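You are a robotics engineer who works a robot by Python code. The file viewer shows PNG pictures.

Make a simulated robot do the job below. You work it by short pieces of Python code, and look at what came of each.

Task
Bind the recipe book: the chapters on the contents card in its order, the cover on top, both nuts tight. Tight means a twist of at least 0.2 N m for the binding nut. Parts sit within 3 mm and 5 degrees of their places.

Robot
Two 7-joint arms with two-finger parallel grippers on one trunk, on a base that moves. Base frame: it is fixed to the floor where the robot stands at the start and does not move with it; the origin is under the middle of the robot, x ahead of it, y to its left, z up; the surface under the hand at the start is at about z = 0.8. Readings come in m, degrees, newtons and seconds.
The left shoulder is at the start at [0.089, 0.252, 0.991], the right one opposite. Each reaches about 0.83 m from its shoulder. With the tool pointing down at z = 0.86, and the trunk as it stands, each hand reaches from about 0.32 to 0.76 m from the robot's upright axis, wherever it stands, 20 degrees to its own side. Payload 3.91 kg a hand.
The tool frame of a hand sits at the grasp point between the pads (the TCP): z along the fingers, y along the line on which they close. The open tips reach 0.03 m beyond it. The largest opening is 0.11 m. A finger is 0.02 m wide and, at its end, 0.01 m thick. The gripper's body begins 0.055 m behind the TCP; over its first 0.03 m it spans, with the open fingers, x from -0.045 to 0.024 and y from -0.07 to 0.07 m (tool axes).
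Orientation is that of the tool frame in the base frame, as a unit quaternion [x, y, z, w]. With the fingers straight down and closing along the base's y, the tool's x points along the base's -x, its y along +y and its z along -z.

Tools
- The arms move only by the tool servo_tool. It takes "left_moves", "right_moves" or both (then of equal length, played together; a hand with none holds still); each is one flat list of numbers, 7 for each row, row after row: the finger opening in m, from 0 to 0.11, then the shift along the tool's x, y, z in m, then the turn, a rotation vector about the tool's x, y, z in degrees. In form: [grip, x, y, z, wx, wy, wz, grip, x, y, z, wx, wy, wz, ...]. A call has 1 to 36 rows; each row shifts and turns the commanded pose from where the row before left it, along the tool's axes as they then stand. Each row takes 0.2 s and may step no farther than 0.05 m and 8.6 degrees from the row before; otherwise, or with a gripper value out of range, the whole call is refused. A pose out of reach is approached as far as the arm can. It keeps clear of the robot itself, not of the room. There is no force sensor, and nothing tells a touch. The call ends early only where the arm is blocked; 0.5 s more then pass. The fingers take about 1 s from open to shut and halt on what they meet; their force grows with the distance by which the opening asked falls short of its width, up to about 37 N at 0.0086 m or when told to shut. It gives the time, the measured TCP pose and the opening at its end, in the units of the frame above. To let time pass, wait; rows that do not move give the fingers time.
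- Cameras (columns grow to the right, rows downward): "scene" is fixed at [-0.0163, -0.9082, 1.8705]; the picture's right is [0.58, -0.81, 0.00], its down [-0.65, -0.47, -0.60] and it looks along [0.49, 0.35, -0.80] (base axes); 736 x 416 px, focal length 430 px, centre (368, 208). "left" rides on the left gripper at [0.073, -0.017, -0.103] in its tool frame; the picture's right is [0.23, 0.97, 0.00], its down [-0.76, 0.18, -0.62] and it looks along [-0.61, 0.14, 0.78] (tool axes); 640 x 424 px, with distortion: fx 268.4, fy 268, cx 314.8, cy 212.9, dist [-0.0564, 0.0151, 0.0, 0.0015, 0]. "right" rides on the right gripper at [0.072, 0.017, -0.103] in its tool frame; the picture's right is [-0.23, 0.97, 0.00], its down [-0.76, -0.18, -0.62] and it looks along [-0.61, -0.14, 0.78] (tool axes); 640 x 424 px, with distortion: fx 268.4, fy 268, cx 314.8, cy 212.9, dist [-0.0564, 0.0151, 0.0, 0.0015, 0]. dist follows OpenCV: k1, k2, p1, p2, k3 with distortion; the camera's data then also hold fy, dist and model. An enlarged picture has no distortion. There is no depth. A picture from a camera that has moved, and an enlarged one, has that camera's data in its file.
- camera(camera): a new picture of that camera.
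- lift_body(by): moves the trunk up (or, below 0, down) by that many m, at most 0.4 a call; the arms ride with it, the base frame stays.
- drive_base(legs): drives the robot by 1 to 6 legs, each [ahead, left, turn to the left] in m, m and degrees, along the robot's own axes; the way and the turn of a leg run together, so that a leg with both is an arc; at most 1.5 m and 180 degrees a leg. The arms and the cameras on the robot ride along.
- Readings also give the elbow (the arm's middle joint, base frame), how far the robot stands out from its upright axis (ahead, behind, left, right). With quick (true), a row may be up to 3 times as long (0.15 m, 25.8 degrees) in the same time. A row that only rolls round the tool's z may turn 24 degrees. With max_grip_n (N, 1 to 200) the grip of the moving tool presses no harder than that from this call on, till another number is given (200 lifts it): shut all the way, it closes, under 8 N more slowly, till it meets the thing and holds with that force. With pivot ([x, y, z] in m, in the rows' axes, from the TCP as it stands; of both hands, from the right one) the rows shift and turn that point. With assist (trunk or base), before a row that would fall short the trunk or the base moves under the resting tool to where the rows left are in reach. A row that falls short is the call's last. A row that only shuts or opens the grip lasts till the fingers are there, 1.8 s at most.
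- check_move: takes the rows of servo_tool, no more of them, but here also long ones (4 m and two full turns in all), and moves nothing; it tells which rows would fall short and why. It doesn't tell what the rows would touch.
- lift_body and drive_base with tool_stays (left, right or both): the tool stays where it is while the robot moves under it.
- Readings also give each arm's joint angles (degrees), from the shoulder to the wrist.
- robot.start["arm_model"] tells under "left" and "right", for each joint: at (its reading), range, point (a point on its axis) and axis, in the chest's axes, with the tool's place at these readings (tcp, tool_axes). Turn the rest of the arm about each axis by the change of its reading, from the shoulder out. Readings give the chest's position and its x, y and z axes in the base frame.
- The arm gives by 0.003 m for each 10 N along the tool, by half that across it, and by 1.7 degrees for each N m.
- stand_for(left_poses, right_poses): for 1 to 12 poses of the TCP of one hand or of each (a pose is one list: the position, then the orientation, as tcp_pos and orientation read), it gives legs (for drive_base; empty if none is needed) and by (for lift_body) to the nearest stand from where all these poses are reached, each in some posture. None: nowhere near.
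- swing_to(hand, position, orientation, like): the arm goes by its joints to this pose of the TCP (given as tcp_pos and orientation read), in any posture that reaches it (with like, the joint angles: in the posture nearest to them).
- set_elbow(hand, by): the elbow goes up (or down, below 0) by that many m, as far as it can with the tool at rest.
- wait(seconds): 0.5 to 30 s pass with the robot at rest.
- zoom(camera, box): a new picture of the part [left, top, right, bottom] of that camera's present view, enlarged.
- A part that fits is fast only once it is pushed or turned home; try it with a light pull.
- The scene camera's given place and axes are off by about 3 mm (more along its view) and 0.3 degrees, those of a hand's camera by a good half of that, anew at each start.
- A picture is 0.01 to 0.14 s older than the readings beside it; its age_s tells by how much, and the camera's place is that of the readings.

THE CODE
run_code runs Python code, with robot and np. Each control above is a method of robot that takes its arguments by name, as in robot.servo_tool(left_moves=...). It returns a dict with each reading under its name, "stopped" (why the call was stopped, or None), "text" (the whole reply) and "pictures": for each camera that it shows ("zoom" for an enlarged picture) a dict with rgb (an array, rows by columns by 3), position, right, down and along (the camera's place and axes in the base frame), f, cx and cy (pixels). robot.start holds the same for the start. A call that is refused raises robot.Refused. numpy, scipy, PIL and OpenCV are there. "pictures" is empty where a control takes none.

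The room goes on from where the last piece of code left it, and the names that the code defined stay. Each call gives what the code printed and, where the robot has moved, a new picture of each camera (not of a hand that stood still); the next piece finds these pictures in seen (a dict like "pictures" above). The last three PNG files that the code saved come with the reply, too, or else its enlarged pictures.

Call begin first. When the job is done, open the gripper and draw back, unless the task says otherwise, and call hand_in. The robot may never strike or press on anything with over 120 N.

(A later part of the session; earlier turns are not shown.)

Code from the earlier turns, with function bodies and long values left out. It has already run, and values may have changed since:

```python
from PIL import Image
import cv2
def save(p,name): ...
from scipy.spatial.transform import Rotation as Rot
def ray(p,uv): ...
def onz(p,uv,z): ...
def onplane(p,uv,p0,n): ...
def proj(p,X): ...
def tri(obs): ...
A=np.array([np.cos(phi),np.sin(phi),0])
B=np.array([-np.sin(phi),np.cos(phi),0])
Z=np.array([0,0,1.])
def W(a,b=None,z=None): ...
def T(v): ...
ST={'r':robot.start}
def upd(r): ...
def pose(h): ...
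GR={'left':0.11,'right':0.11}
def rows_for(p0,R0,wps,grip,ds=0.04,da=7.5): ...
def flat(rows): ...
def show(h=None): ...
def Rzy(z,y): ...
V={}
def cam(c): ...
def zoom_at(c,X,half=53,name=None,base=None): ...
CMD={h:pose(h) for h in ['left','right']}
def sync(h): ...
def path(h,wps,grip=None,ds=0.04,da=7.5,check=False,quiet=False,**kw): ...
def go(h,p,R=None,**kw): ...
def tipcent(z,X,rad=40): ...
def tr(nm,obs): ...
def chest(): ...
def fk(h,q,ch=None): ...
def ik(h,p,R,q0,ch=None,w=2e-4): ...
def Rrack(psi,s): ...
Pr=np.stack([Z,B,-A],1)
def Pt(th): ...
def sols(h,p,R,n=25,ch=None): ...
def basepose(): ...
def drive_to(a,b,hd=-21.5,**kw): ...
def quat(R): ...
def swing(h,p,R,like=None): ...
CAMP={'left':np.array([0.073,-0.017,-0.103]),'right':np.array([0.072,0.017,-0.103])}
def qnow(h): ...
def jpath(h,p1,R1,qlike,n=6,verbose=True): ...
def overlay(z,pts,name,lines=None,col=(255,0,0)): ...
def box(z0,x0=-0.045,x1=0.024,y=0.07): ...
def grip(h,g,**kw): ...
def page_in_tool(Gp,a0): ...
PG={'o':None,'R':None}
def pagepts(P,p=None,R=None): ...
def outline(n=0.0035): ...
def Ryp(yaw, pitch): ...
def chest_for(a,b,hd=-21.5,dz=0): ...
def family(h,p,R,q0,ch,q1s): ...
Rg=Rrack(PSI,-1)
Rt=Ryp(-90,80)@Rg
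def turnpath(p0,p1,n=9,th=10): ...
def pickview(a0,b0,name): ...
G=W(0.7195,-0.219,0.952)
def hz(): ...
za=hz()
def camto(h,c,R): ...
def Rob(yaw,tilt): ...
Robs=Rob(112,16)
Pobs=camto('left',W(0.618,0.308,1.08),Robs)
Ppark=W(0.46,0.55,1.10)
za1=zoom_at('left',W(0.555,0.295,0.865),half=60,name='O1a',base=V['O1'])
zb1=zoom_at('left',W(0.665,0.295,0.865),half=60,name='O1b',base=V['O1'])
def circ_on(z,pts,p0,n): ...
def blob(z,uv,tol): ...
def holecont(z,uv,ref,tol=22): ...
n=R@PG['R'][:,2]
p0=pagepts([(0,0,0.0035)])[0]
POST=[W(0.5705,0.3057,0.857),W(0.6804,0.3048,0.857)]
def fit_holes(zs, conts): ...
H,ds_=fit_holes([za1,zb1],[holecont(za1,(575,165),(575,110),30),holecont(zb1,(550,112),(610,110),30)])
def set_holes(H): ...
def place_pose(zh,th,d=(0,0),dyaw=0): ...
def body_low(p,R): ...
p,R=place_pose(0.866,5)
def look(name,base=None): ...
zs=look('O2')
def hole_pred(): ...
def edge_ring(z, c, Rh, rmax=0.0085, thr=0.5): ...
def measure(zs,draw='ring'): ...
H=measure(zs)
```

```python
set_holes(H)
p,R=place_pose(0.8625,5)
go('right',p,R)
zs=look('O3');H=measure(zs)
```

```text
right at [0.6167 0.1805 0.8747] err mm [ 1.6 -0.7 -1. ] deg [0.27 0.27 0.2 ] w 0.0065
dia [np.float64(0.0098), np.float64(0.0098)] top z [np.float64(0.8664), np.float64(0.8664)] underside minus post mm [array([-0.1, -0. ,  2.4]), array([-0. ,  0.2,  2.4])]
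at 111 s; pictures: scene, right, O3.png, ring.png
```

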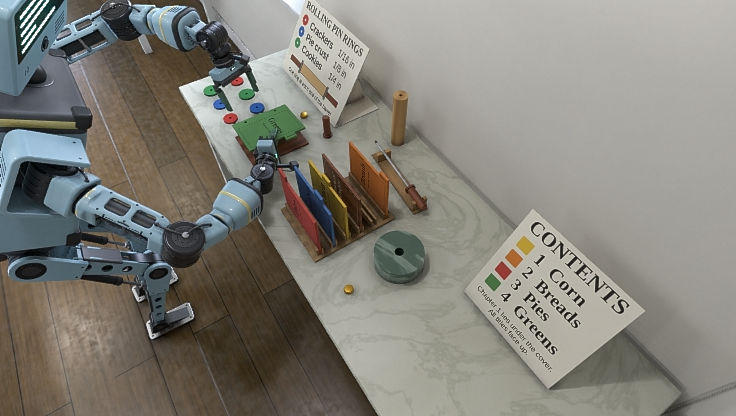

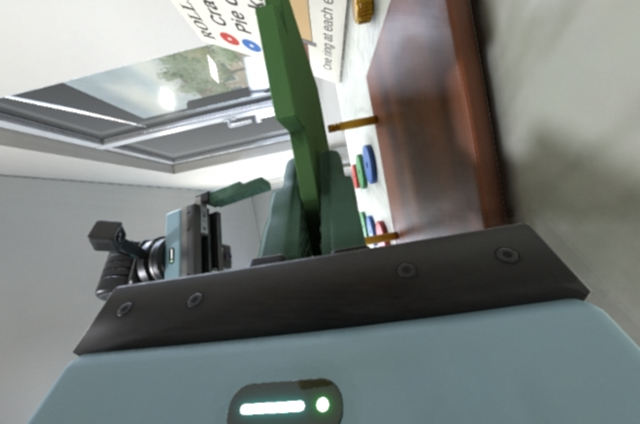

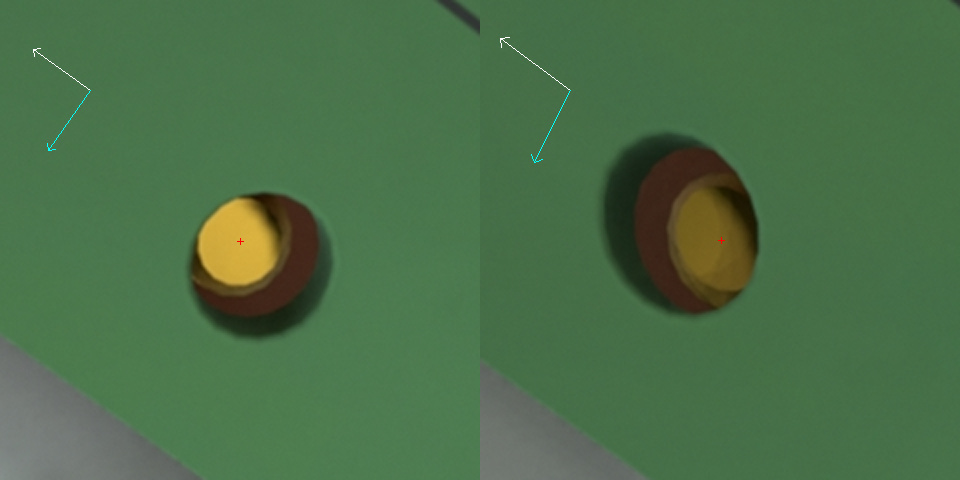

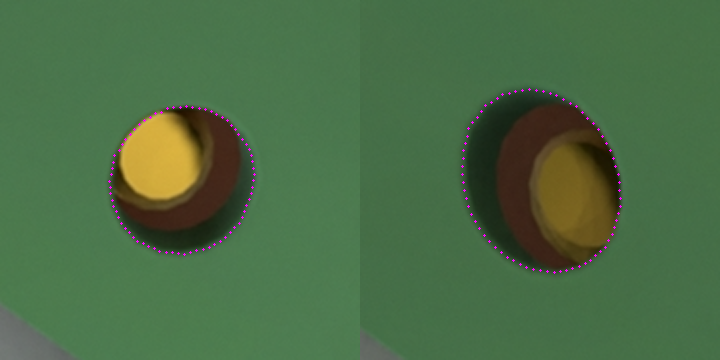

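```python
p,R=place_pose(0.8545,5)
go('right',p,R,ds=0.002)
zs=look('O4');H=measure(zs)
```

```text
right at [0.6156 0.1805 0.8675] err mm [ 0.6 -0.7 -0.2] deg [-0.18 -0.09  0.11] w 0.0065
dia [np.float64(0.0098), np.float64(0.0097)] top z [np.float64(0.8589), np.float64(0.8597)] underside minus post mm [array([-0.9,  0.8, -5. ]), array([-0.8,  0.8, -4.3])]
at 112 s; pictures: scene, right, O4.png, ring.png
```

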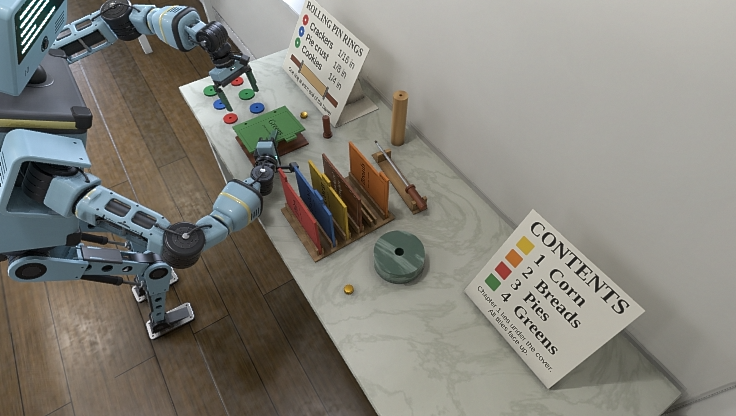

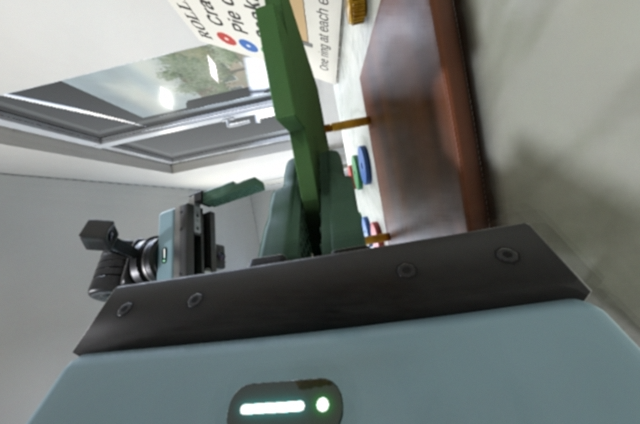

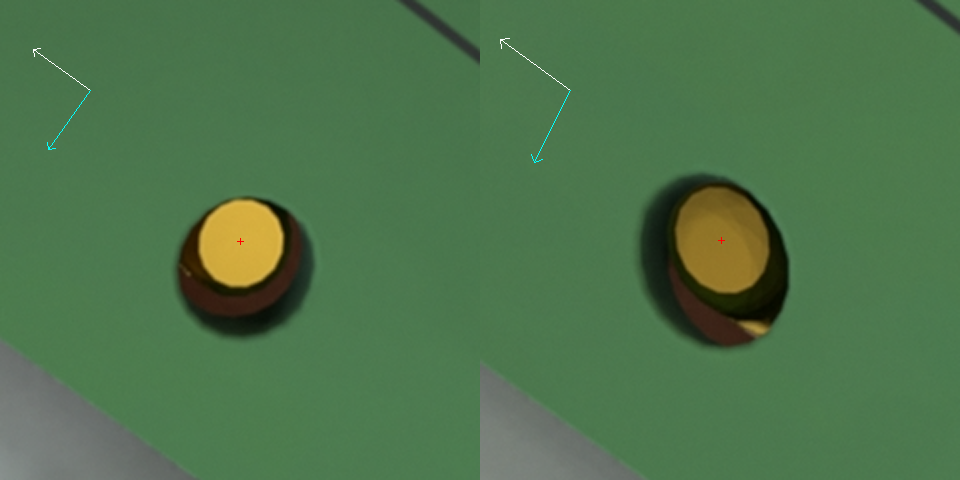

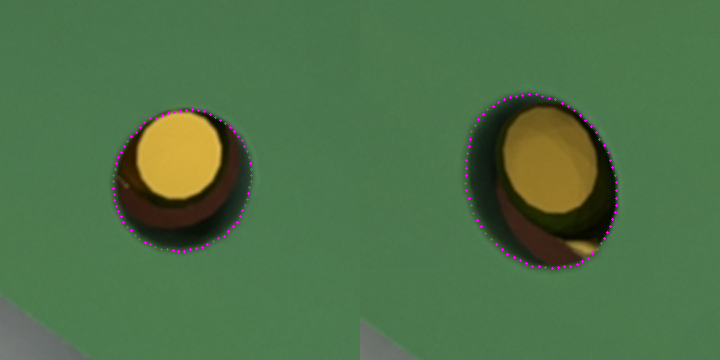

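```python
set_holes(H)
p,R=place_pose(0.8435,7.5,d=(-0.0002,0.0002));print(T(p),body_low(p,R))
go('right',p,R,ds=0.003)
zs=look('O5')
z=zoom_at('right',W(0.65,0.25,0.82),half=130,name='Q2')
```

```text
[0.6157 0.1809 0.8605] [0.564  0.1431 0.8081]
right at [0.614  0.1803 0.8609] err mm [-1.6 -0.6  0.4] deg [ 0.13 -0.16  0.03] w 0.0065
at 113 s; pictures: scene, right, O5.png, Q2.png
```

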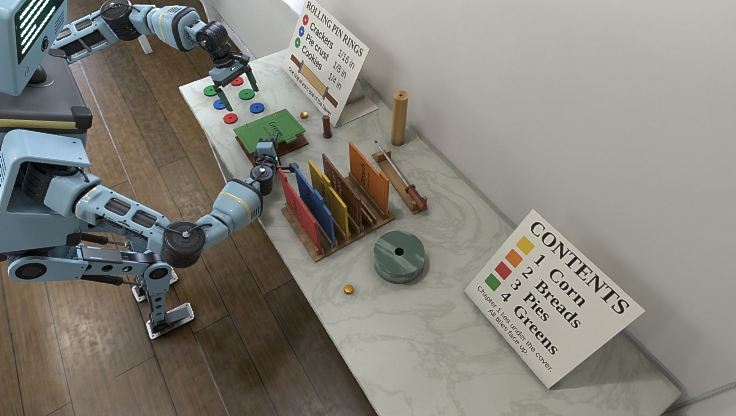

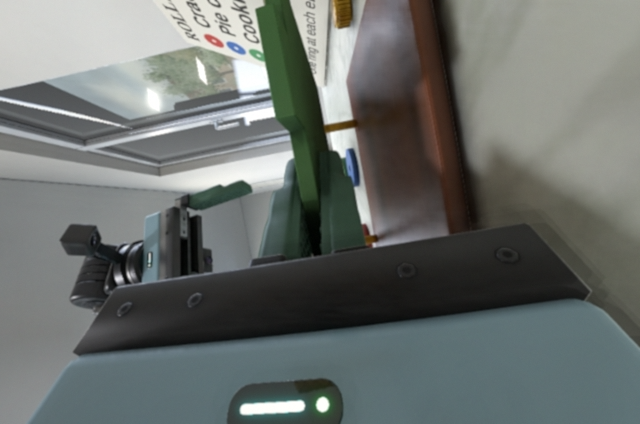

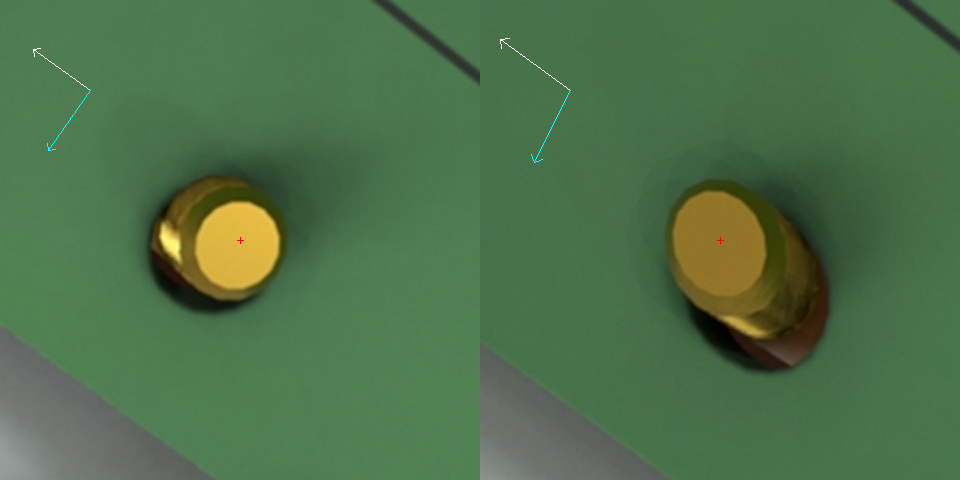

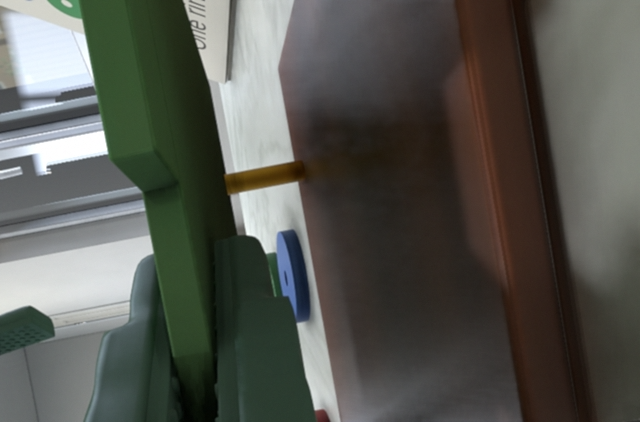

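```python
def open_slow(h,w0,w1,step=0.004):
    ws=np.arange(w0+step,w1+1e-9,step);rows=[[float(w),0,0,0,0,0,0] for w in ws]
    GR[h]=float(ws[-1]);r=upd(robot.servo_tool(**{h+'_moves':flat(rows)}));print('w',r[h+'_width'],T(pose(h)[0]))
open_slow('right',0.006,0.03)
z=zoom_at('right',W(0.65,0.25,0.82),half=130,name='Q3')
open_slow('right',0.03,0.054)
z=zoom_at('right',W(0.65,0.25,0.82),half=130,name='Q4')
zs=look('O6')
```

```text
w 0.0301 [0.6146 0.1803 0.8611]
w 0.0543 [0.6142 0.1814 0.8612]
at 116 s; pictures: scene, right, Q3.png, Q4.png, O6.png
```

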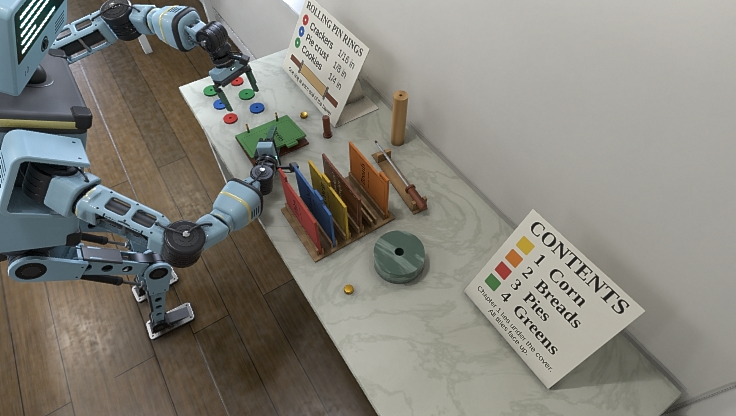

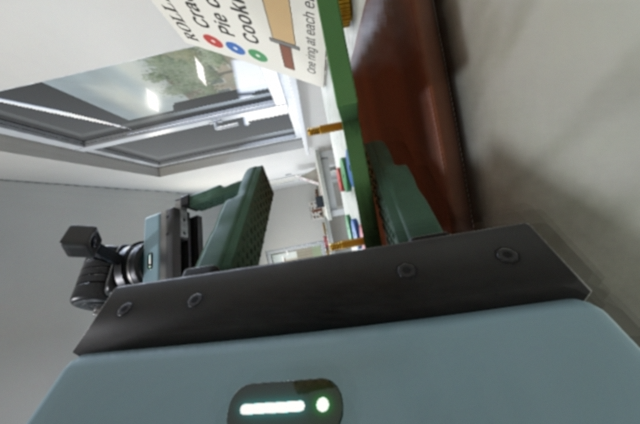

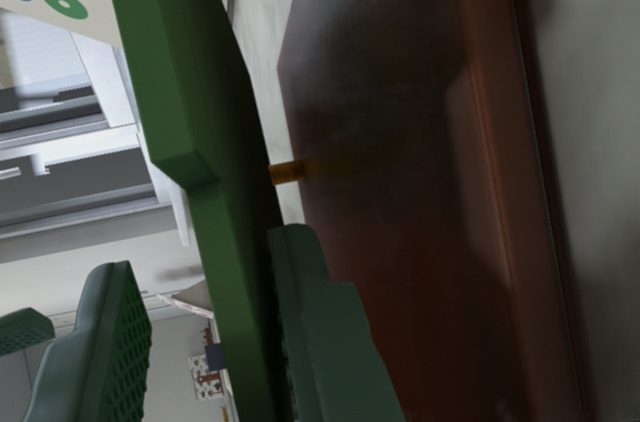

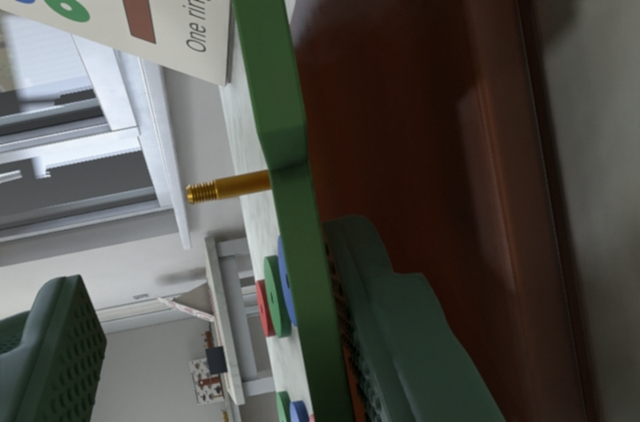

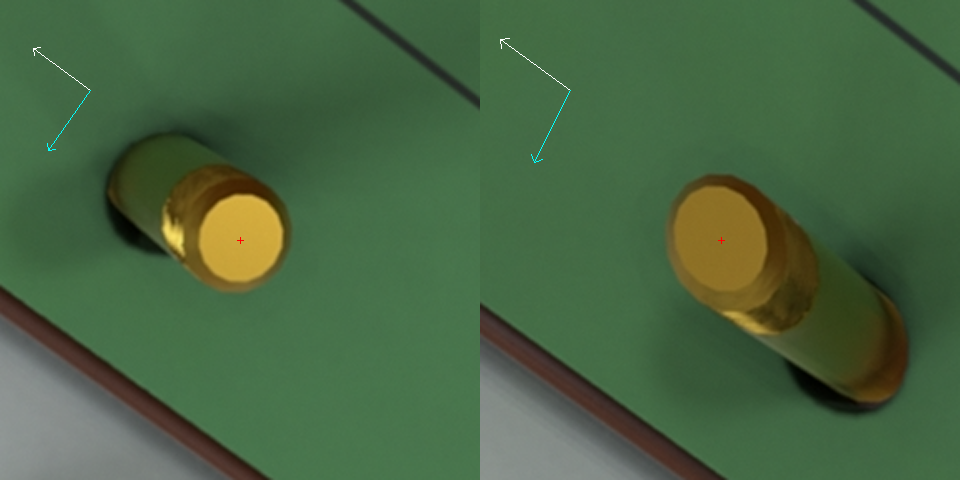

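```python
p0,R0=CMD['right']
go('right',p0+W(-0.05,-0.058,0),R0,ds=0.005)
go('right',p0+W(-0.075,-0.062,0.03),R0,ds=0.015)
zs=look('O7')
zoom_at('scene',W(0.62,0.24,0.82),half=62,name='s');
```

```text
right at [0.5667 0.1223 0.8611] err mm [ 1.1 -0.5  0.6] deg [0.17 0.16 0.  ] w 0.0537
right at [0.5416 0.1175 0.8909] err mm [ 1.  -1.4  0.4] deg [0.17 0.16 0.  ] w 0.0537
at 121 s; pictures: scene, right, O7.png, s.png
```

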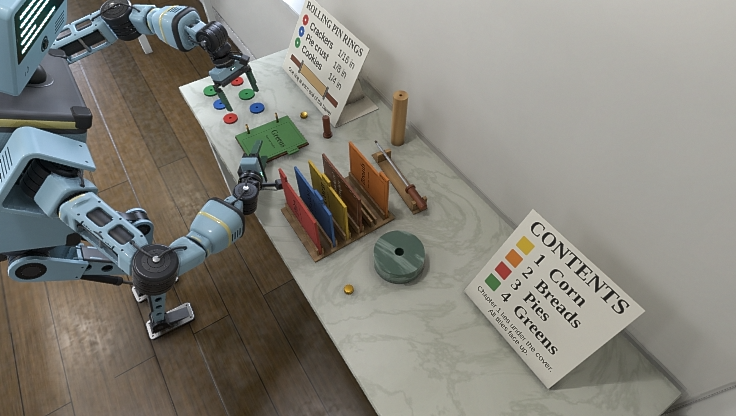

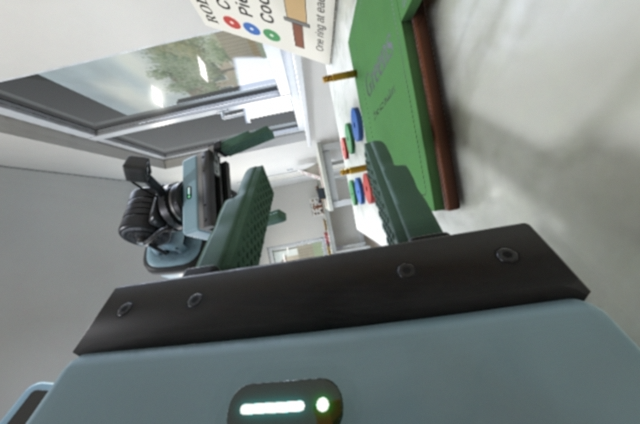

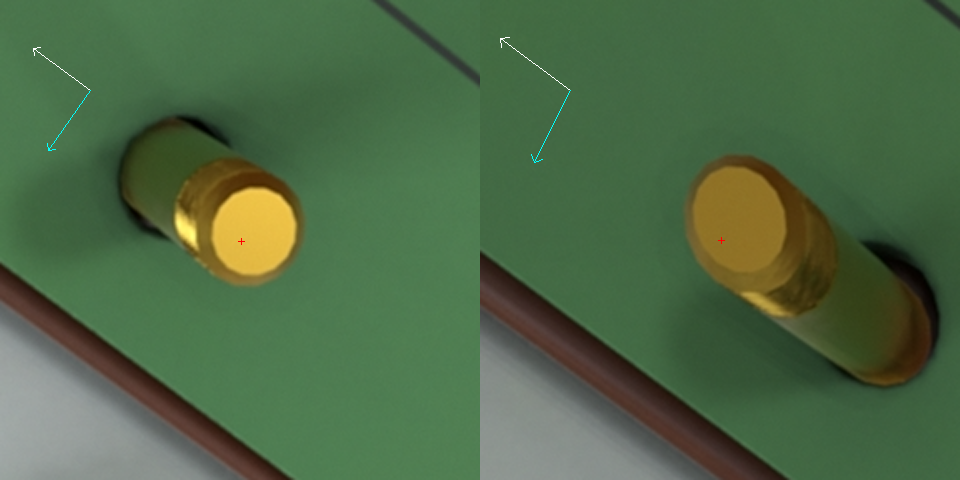

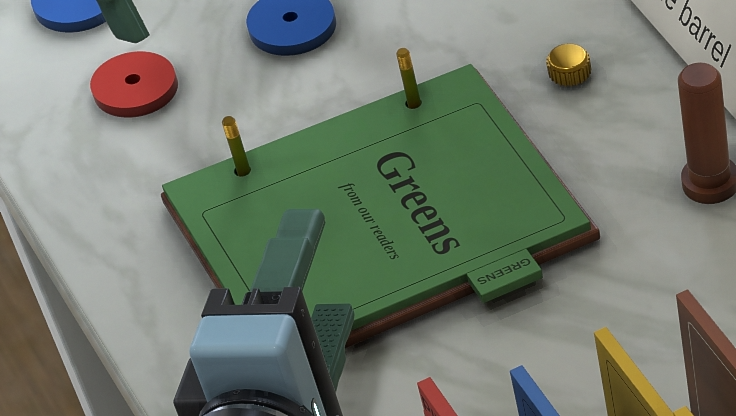

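```python
def to_rack(a0,bb=0.02):
    path('left',[(CMD['left'][0]+Z*0.06,Robs),(Ppark,Robs)],quiet=True)
    p0,R0=CMD['right'];p1=W(0.56,0.14,1.02)
    pe=W(0.52,0.17,1.13)
    wps=[(p1,Rt)]+[(p1+(pe-p1)*(1-t),Ryp(-90*t,80*t)@Rg) for t in np.linspace(1,0,10)[1:]]
    path('right',wps,grip=0.03)
    drive_to(max(a0-0.61,-0.05),bb)
    show()
def hover(a0,bc,zg,name):
    global G
    G=W(a0,bc-0.008,zg)
    go('right',G+Z*0.14-B*0.02,Rg)
    go('right',G+Z*0.075-B*0.005,Rg)
    show('right');pickview(a0,bc-0.1,name)
to_rack(0.540)
hover(0.540,-0.152,0.957,'R10')
```

```text
right at [0.5204 0.1674 1.1289] err mm [ 0.4 -2.6 -1.1] deg [ 0.05 -0.29  0.22] w 0.03
base (array([-0.0484,  0.0282]), -20.0)
left tcp(T) [0.4398 0.2089 1.1013] w 0.1102 z [ 0.1087 -0.2492 -0.9623] y [-0.9263 -0.3767 -0.007 ] 
   q [148.3, 44.5, -93.3, 102.8, -64.5, 85.5, -9.2] elbow [0.2415 0.4959 1.2147]
right tcp(T) [ 0.5011 -0.1709  1.1304] w 0.03 z [-0.0024  0.5766 -0.8171] y [1.     0.0086 0.0031] 
   q [134.2, 47.8, -77.1, 84.9, -56.4, 89.1, -43.9] elbow [ 0.2727 -0.4443  1.158 ]
right at [ 0.5408 -0.1824  1.0961] err mm [ 0.8 -2.4 -0.9] deg [0.09 0.03 0.06] w 0.03
right at [ 0.5394 -0.1671  1.0336] err mm [-0.6 -2.1  1.6] deg [ 0.05 -0.03 -0.06] w 0.03
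right tcp(T) [ 0.5394 -0.1671  1.0336] w 0.03 z [ 0.0011  0.5743 -0.8187] y [ 1.     -0.0011  0.0006] 
   q [124.4, 46.2, -78.3, 82.3, -62.2, 82.1, -50.3] elbow [ 0.2875 -0.436   1.1089]
at 134 s; pictures: scene, right, left, R10z.png
```

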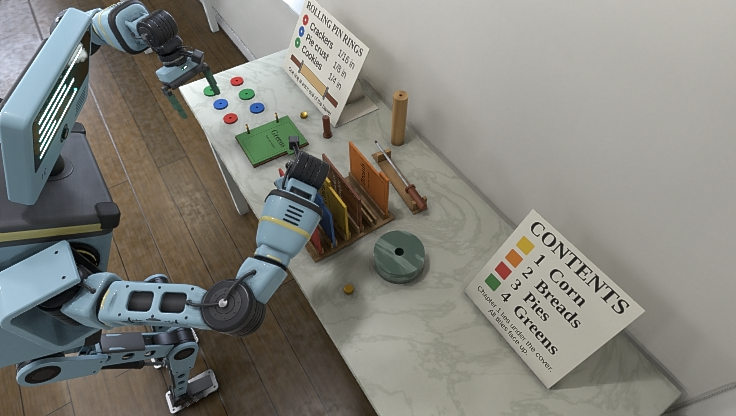

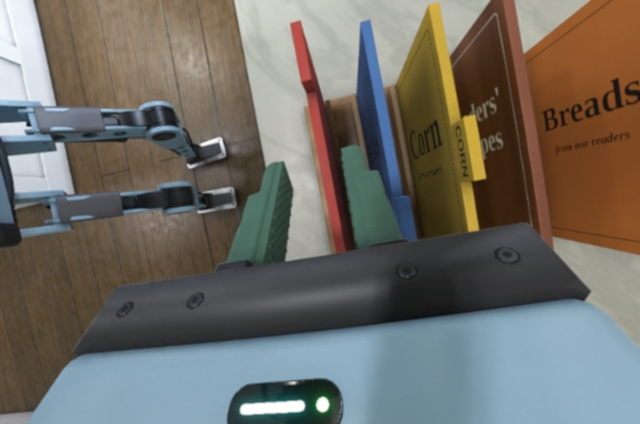

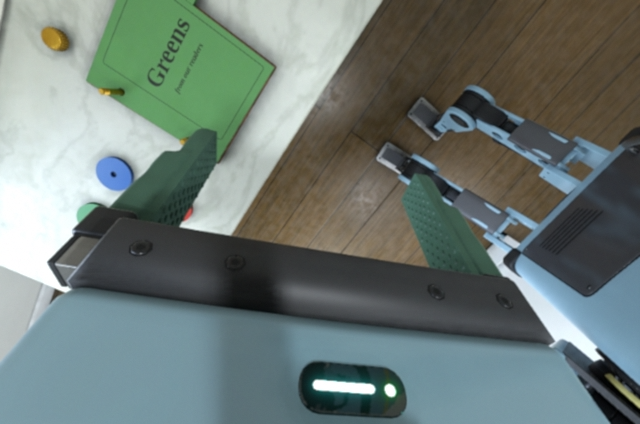

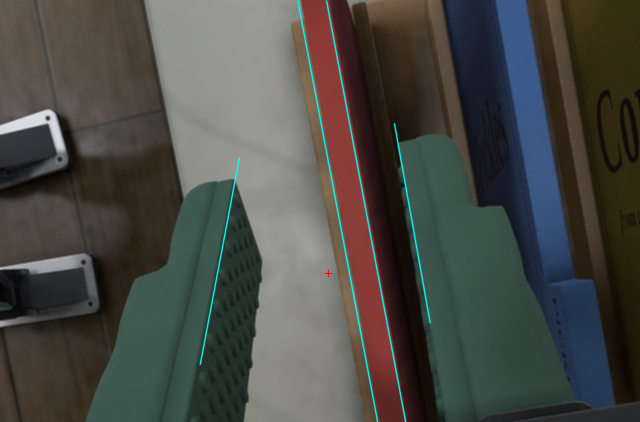

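```python
def pick(G_,b0,name):
    global G,za
    G=G_
    go('right',G+Z*0.035,Rg,ds=0.02)
    go('right',G,Rg,ds=0.012)
    pickview(T(pose('right')[0])[0],b0,name)
def close_lift(b0):
    global za
    grip('right',0.0)
    Gm=pose('right')[0]
    PG['o']=Rg.T@(W(T(Gm)[0],b0,0.967)-Gm);PG['R']=Rg.T@Pr
    za=hz()
    go('right',G+Z*0.04,Rg,ds=0.008)
    upd(robot.wait(seconds=1))
    zb=hz()
    Image.fromarray(np.hstack([z['rgb'][:,120:440] for z in (za,zb)])).save('cmp.png')
pick(W(0.5405,-0.158,0.960),-0.254,'R11')
```

```text
right at [ 0.5407 -0.161   0.9939] err mm [ 0.2 -3.  -1.1] deg [ 0.05 -0.03 -0.06] w 0.03
right at [ 0.5419 -0.1618  0.9597] err mm [ 1.4 -3.8 -0.3] deg [0.09 0.03 0.06] w 0.03
at 136 s; pictures: scene, right, R11z.png
```

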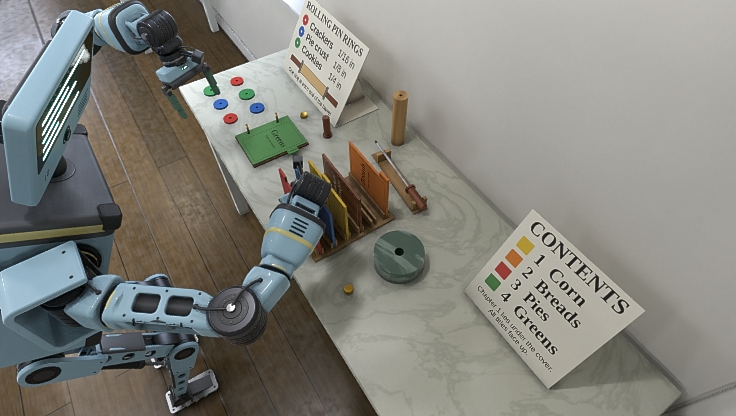

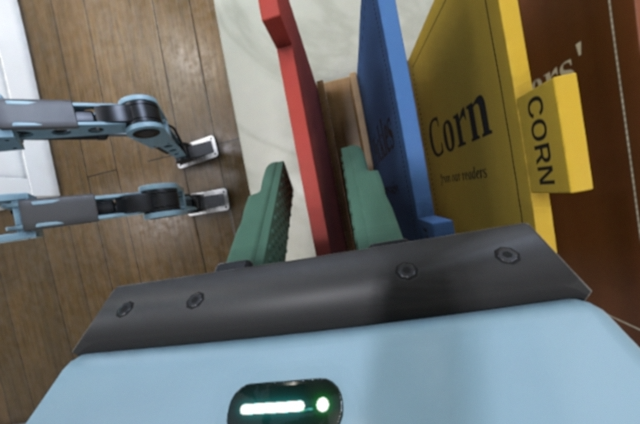

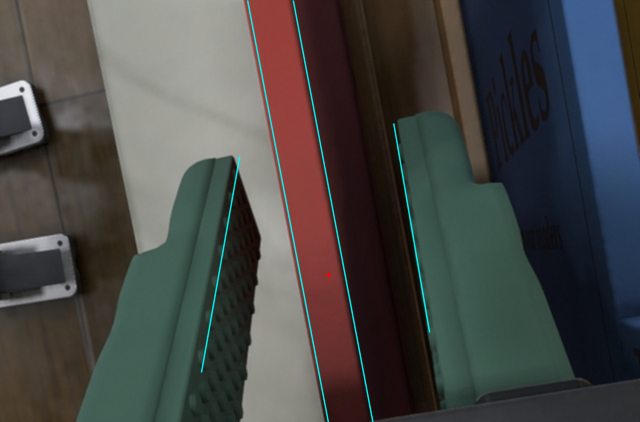

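```python
p,R=pose('right');print(T(p),T(V['R11']['position']-R@CAMP['right']))
close_lift(-0.254)
```

```text
[ 0.5419 -0.1618  0.9597] [ 0.5422 -0.1603  0.9604]
right width 0.0066 [ 0.5418 -0.1618  0.9598]
right at [ 0.5428 -0.1608  0.999 ] err mm [ 2.3 -2.8 -1. ] deg [-0.15 -0.07 -0.04] w 0.0066
at 139 s; pictures: scene, right, cmp.png
```

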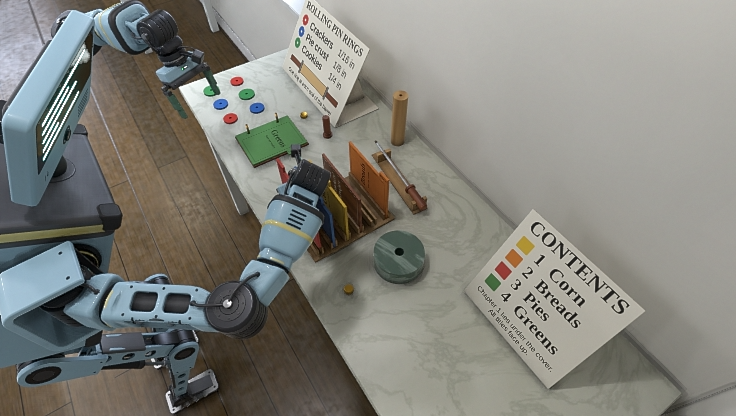

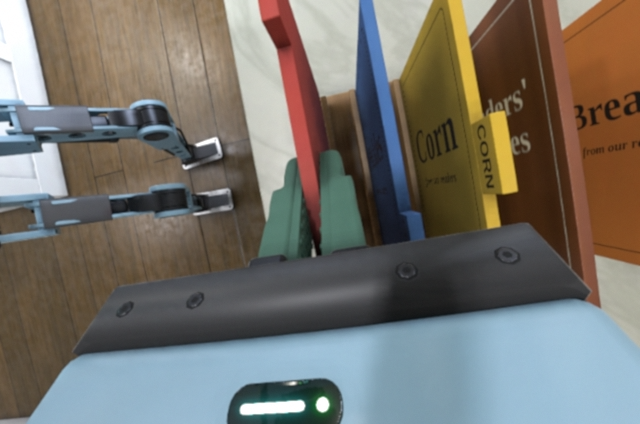

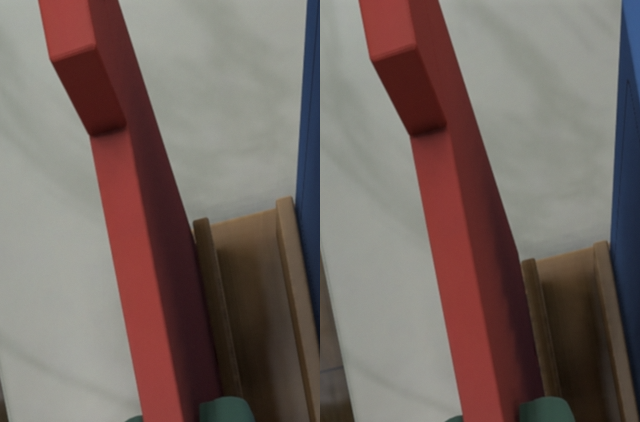

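```python
def carry():
    go('right',G+Z*0.21,Rg,ds=0.015)
    if ST['r']['right_width']<0.004: raise Exception('lost')
    drive_to(-0.03,0.37)
    wps=turnpath(CMD['right'][0],W(0.60,0.155,1.0),n=18)
    path('right',wps)
    ze=hz()
    Image.fromarray(np.hstack([z['rgb'][:,120:440] for z in (za,ze)])).save('cmp.png')
    if ST['r']['right_width']<0.004: raise Exception('lost')
    # nominal hole frame
    PG['h']=PG['o']+PG['R']@np.array([-0.1405,0.1015,0]);PG['Rh']=PG['R'].copy()
    p,R=place_pose(0.876,7,d=(-0.03,-0.034))
    go('right',p,R,ds=0.02)
    path('left',[(Pobs+Z*0.06,Robs),(Pobs,Robs)],ds=0.03)
    show()
def tipfit(z,P):
    # find the flat tip face: brightest golden blob near the expected place, then walk outward
    im=cv2.GaussianBlur(z['rgb'],(0,0),1.0).astype(float);u,v=proj(z,P)[0]
    gold=((im[...,0]-im[...,2])>70)&(im[...,1]>0.68*im[...,0])&(im[...,1]<0.95*im[...,0])
    yy,xx=np.mgrid[:im.shape[0],:im.shape[1]];gold&=((xx-u)**2+(yy-v)**2<90**2)
    g=np.linalg.norm(np.stack(np.gradient(im[...,:2].sum(2))),axis=0);gold&=g<4
    dt=cv2.distanceTransform(gold.astype(np.uint8),cv2.DIST_L2,5);v1,u1=np.unravel_index(dt.argmax(),dt.shape)
    from scipy.ndimage import map_coordinates
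    c=onz(z,(u1,v1),P[2])
    for it in range(3):
        out=[];rs=np.arange(0.0015,0.0036,0.00003) if it else np.arange(0.001,0.0042,0.00003)
        for t in np.linspace(0,2*np.pi,48,endpoint=False):
            uv=proj(z,c+rs[:,None]*(A*np.cos(t)+B*np.sin(t)));val=map_coordinates(im[...,:2].sum(2),[uv[:,1],uv[:,0]],order=1,mode='nearest')
            out.append(uv[np.argmin(np.gradient(val))])
        c,d,s=circ_on(z,out,P,Z)
    return c,d,s,np.array(out)
def posts(name):
    V[name]=cam('left');zs=[zoom_at('left',P,half=54,base=V[name]) for P in POST];ims=[]
    for i,z in enumerate(zs):
        c,d,s,o=tipfit(z,POST[i]);print('tip',T(c),'dia',round(d,4),round(s,5),'moved mm',np.round(1000*T(c-POST[i]),1));POST[i]=c
        u,v=proj(z,c)[0];u0=int(np.clip(u-70,0,500));v0=int(np.clip(v-70,0,z['rgb'].shape[0]-140))
        im=cv2.resize(z['rgb'][v0:v0+140,u0:u0+140],None,fx=2,fy=2,interpolation=cv2.INTER_CUBIC)
        for uu,vv in o: cv2.circle(im,(int(2*(uu-u0)+1),int(2*(vv-v0)+1)),1,(255,0,255),-1)
        ims.append(im)
    print('spacing',np.linalg.norm(POST[0]-POST[1]))
    Image.fromarray(np.hstack(ims)).save('tips.png')
def first_holes():
    b=cam('left');Hp,Rh=hole_pred();zs=[zoom_at('left',h,half=54,base=b) for h in Hp]
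    cs=[edge_ring(z,c,Rh,0.011) for z,c in zip(zs,Hp)]
    H,d=fit_holes(zs,cs);print('first',[np.round(1000*T(h-hp),1) for h,hp in zip(H,Hp)],d)
    if max(abs(np.array(d)-0.0098))<0.001:
        set_holes(H);H=measure(zs);set_holes(H)
    else: print('BAD FIT');Image.fromarray(np.hstack([z['rgb'] for z in zs])).save('ring.png')
carry()
posts('O8');first_holes()
```

```text
right at [ 0.5413 -0.1599  1.1688] err mm [ 0.8 -1.9 -1.2] deg [-0.15 -0.07 -0.04] w 0.0066
base (array([-0.0304,  0.3767]), -20.2)
right at [0.6    0.1556 1.0005] err mm [0.  0.6 0.5] deg [ 0.21  0.08 -0.2 ] w 0.0066
right at [0.5822 0.1387 0.8924] err mm [-2.9 -0.3  0.2] deg [0.23 0.04 0.02] w 0.0066
left at [0.5862 0.3407 0.9603] err mm [-0.3  0.3 -0.6] deg [ 0.16 -0.22 -0.05] w 0.1102
left tcp(T) [0.5862 0.3407 0.9603] w 0.1102 z [ 0.1067 -0.2529 -0.9616] y [-0.9275 -0.3737 -0.0046] 
   q [129.6, 2.5, -98.2, 59.5, -74.3, 72.7, -13.9] elbow [0.3641 0.622  1.1501]
right tcp(T) [0.5825 0.1392 0.8927] w 0.0066 z [ 0.5807  0.8079 -0.1   ] y [-0.0034 -0.1204 -0.9927] 
   q [71.7, 58.1, -54.9, 92.3, -22.2, 24.9, -8.3] elbow [ 0.1962 -0.1411  0.9589]
tip [0.5685 0.304  0.857 ] dia 0.006 2e-05 moved mm [-2.  -1.7 -0. ]
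tip [0.6782 0.3025 0.857 ] dia 0.0059 3e-05 moved mm [-2.2 -2.3 -0. ]
spacing 0.10971420876310058
first [array([-4.8, -0.4, -1.1]), array([-4.8, -0.1, -1.4])] [np.float64(0.0099), np.float64(0.0099)]
dia [np.float64(0.0098), np.float64(0.0098)] top z [np.float64(0.8784), np.float64(0.8781)] underside minus post mm [array([-33. , -33.2,  14.4]), array([-32.7, -32.3,  14.1])]
at 154 s; pictures: scene, right, left, cmp.png, tips.png, ring.png
```

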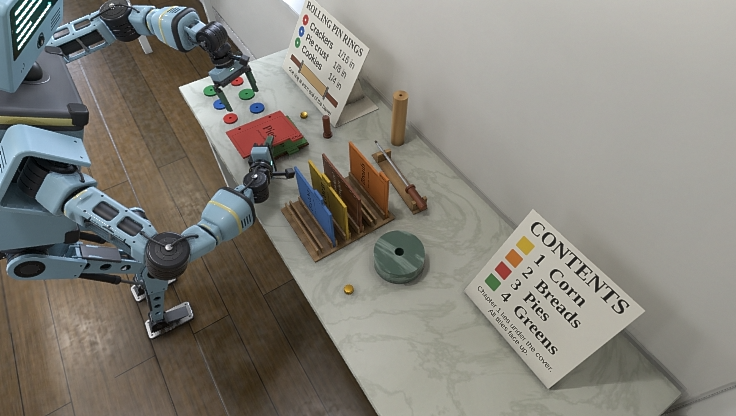

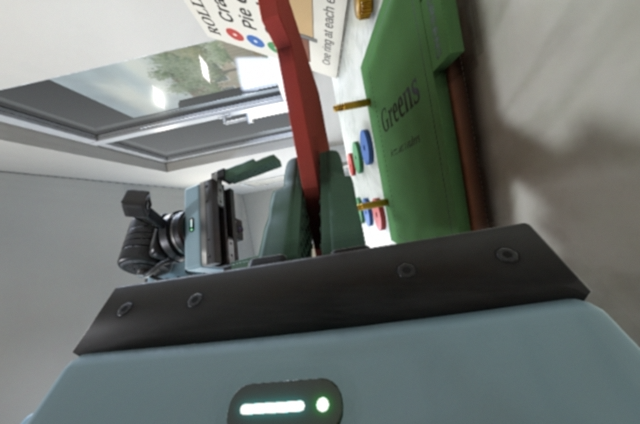

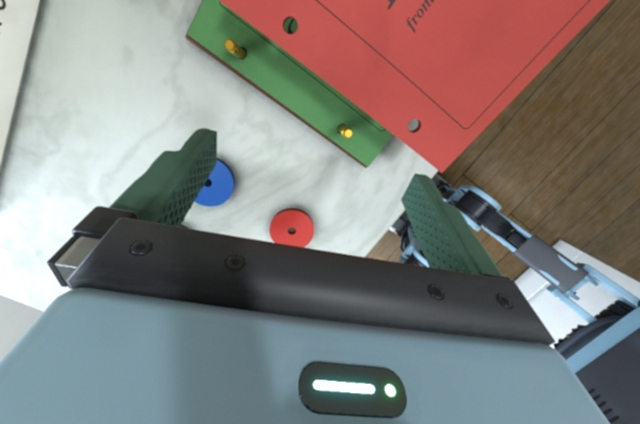

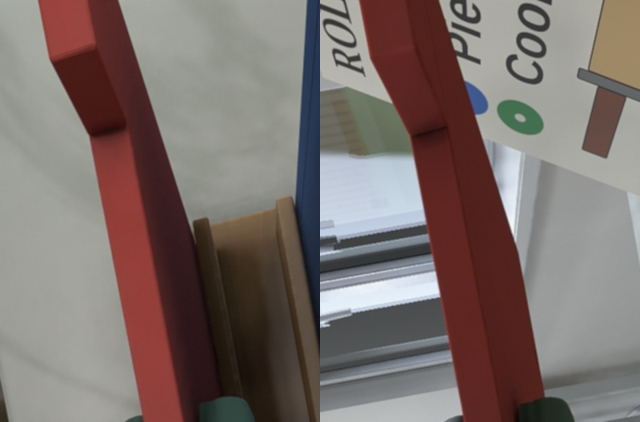

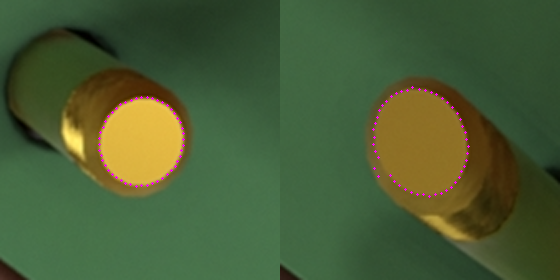

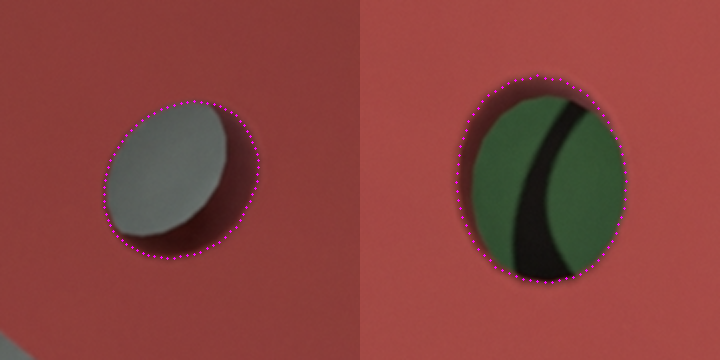

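```python
def align(name):
    p,R=place_pose(0.8665,5)
    path('right',[(p+Z*0.008,R),(p,R)],ds=0.012)
    zs=look(name);H=measure(zs);set_holes(H)
    p,R=place_pose(0.8625,5)
    go('right',p,R)
    zs=look(name);H=measure(zs);set_holes(H)
align('O9')
```

```text
right at [0.6156 0.1698 0.8798] err mm [-1.2 -1.1  0.2] deg [-0.11 -0.25  0.1 ] w 0.0066
dia [np.float64(0.0097), np.float64(0.0098)] top z [np.float64(0.8687), np.float64(0.8694)] underside minus post mm [array([-0.4, -1. ,  4.7]), array([-0.1, -0.6,  5.4])]
right at [0.6165 0.1702 0.875 ] err mm [-0.1 -1.2 -1.1] deg [0.05 0.14 0.08] w 0.0066
dia [np.float64(0.0098), np.float64(0.0098)] top z [np.float64(0.8667), np.float64(0.866)] underside minus post mm [array([ 0.6, -0.7,  2.8]), array([ 0.9, -1. ,  2. ])]
at 156 s; pictures: scene, right, O9.png, ring.png
```

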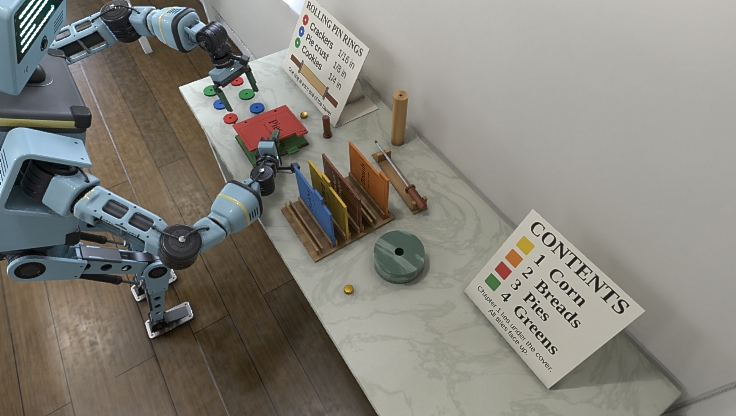

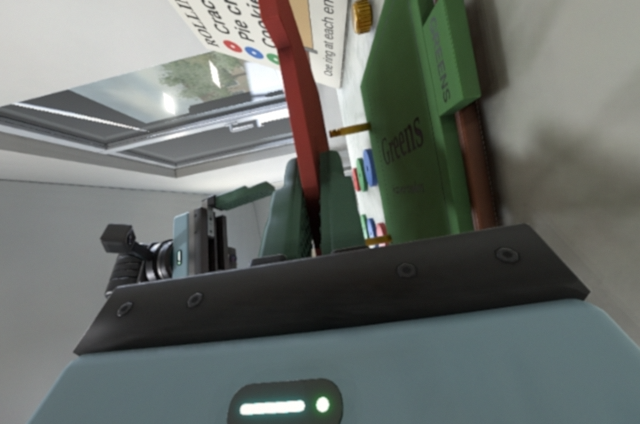

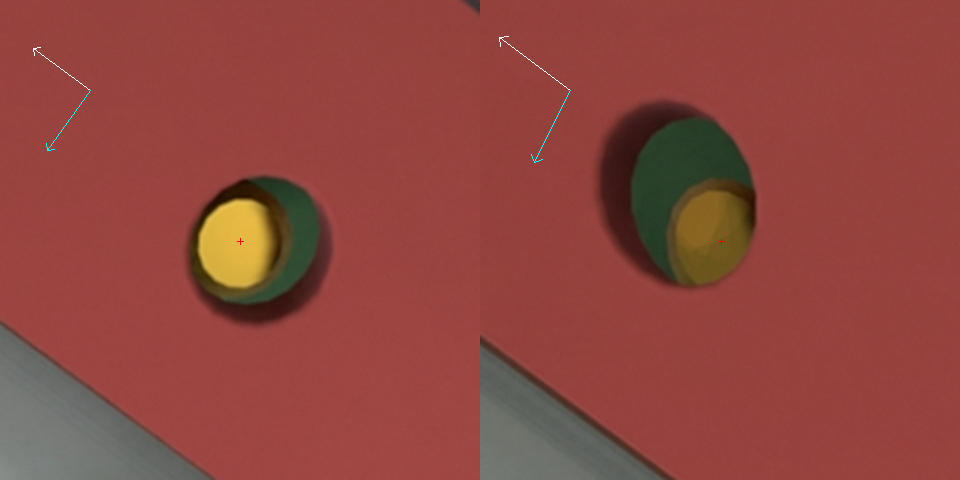

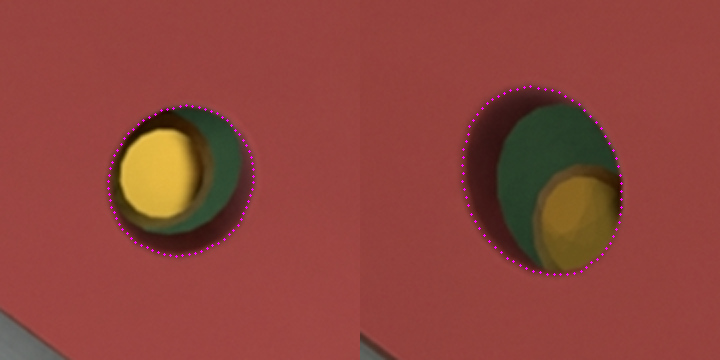

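```python
p,R=place_pose(0.8545,5,d=(0.0004,-0.0003))
go('right',p,R,ds=0.002)
zs=look('O10');H=measure(zs)
```

```text
right at [0.617  0.1709 0.8682] err mm [ 0.4 -0.7  0.2] deg [0.23 0.11 0.04] w 0.0066
dia [np.float64(0.0098), np.float64(0.0098)] top z [np.float64(0.8587), np.float64(0.8587)] underside minus post mm [array([ 1. ,  0.9, -5.3]), array([ 1.3,  0.9, -5.2])]
at 158 s; pictures: scene, right, O10.png, ring.png
```

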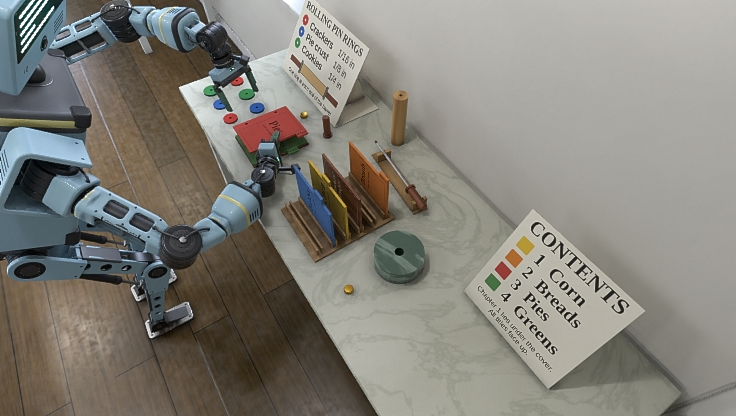

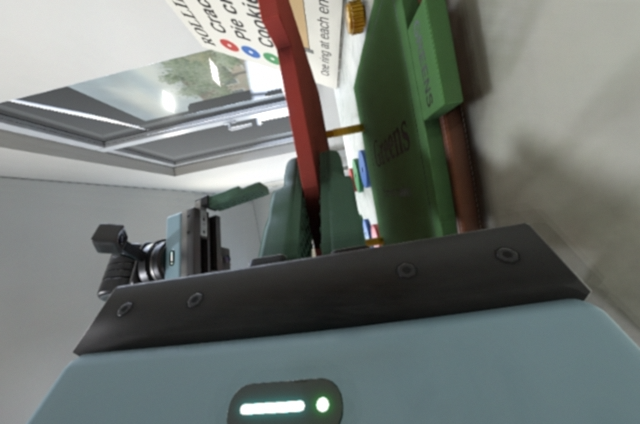

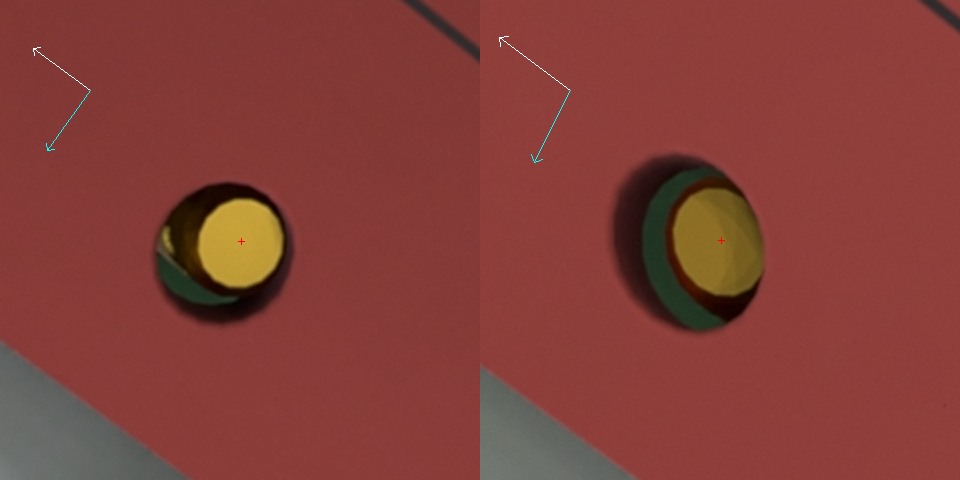

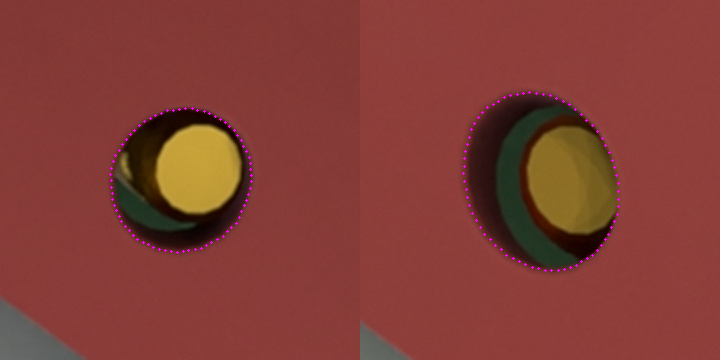

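```python
def finish(H,zh,th,wmax,name):
    set_holes(H)
    p,R=place_pose(zh,th);print(T(p),body_low(p,R))
    go('right',p,R,ds=0.003)
    open_slow('right',0.006,wmax)
    z=zoom_at('right',W(0.65,0.25,0.82),half=130,name='Q4')
def withdraw(name):
    p0,R0=CMD['right']
    go('right',p0+W(-0.04,-0.054,0),R0,ds=0.005)
    go('right',p0+W(-0.065,-0.06,0.03),R0,ds=0.015)
    zs=look(name)
    zoom_at('scene',W(0.62,0.24,0.82),half=62,name='s')
finish(H,0.8435,7.5,0.042,'O11')
withdraw('O11')
```

```text
[0.6155 0.1712 0.8625] [0.5637 0.1334 0.8101]
right at [0.6172 0.1707 0.8629] err mm [ 1.7 -0.5  0.4] deg [ 0.12 -0.1  -0.03] w 0.0066
w 0.042 [0.6167 0.171  0.8627]
right at [0.5757 0.117  0.865 ] err mm [ 0.2 -0.2  2.5] deg [-0.06 -0.15  0.05] w 0.0419
right at [0.5507 0.1117 0.8937] err mm [0.2 0.5 1.2] deg [-0.06 -0.15  0.05] w 0.0419
at 165 s; pictures: scene, right, Q4.png, O11.png, s.png
```

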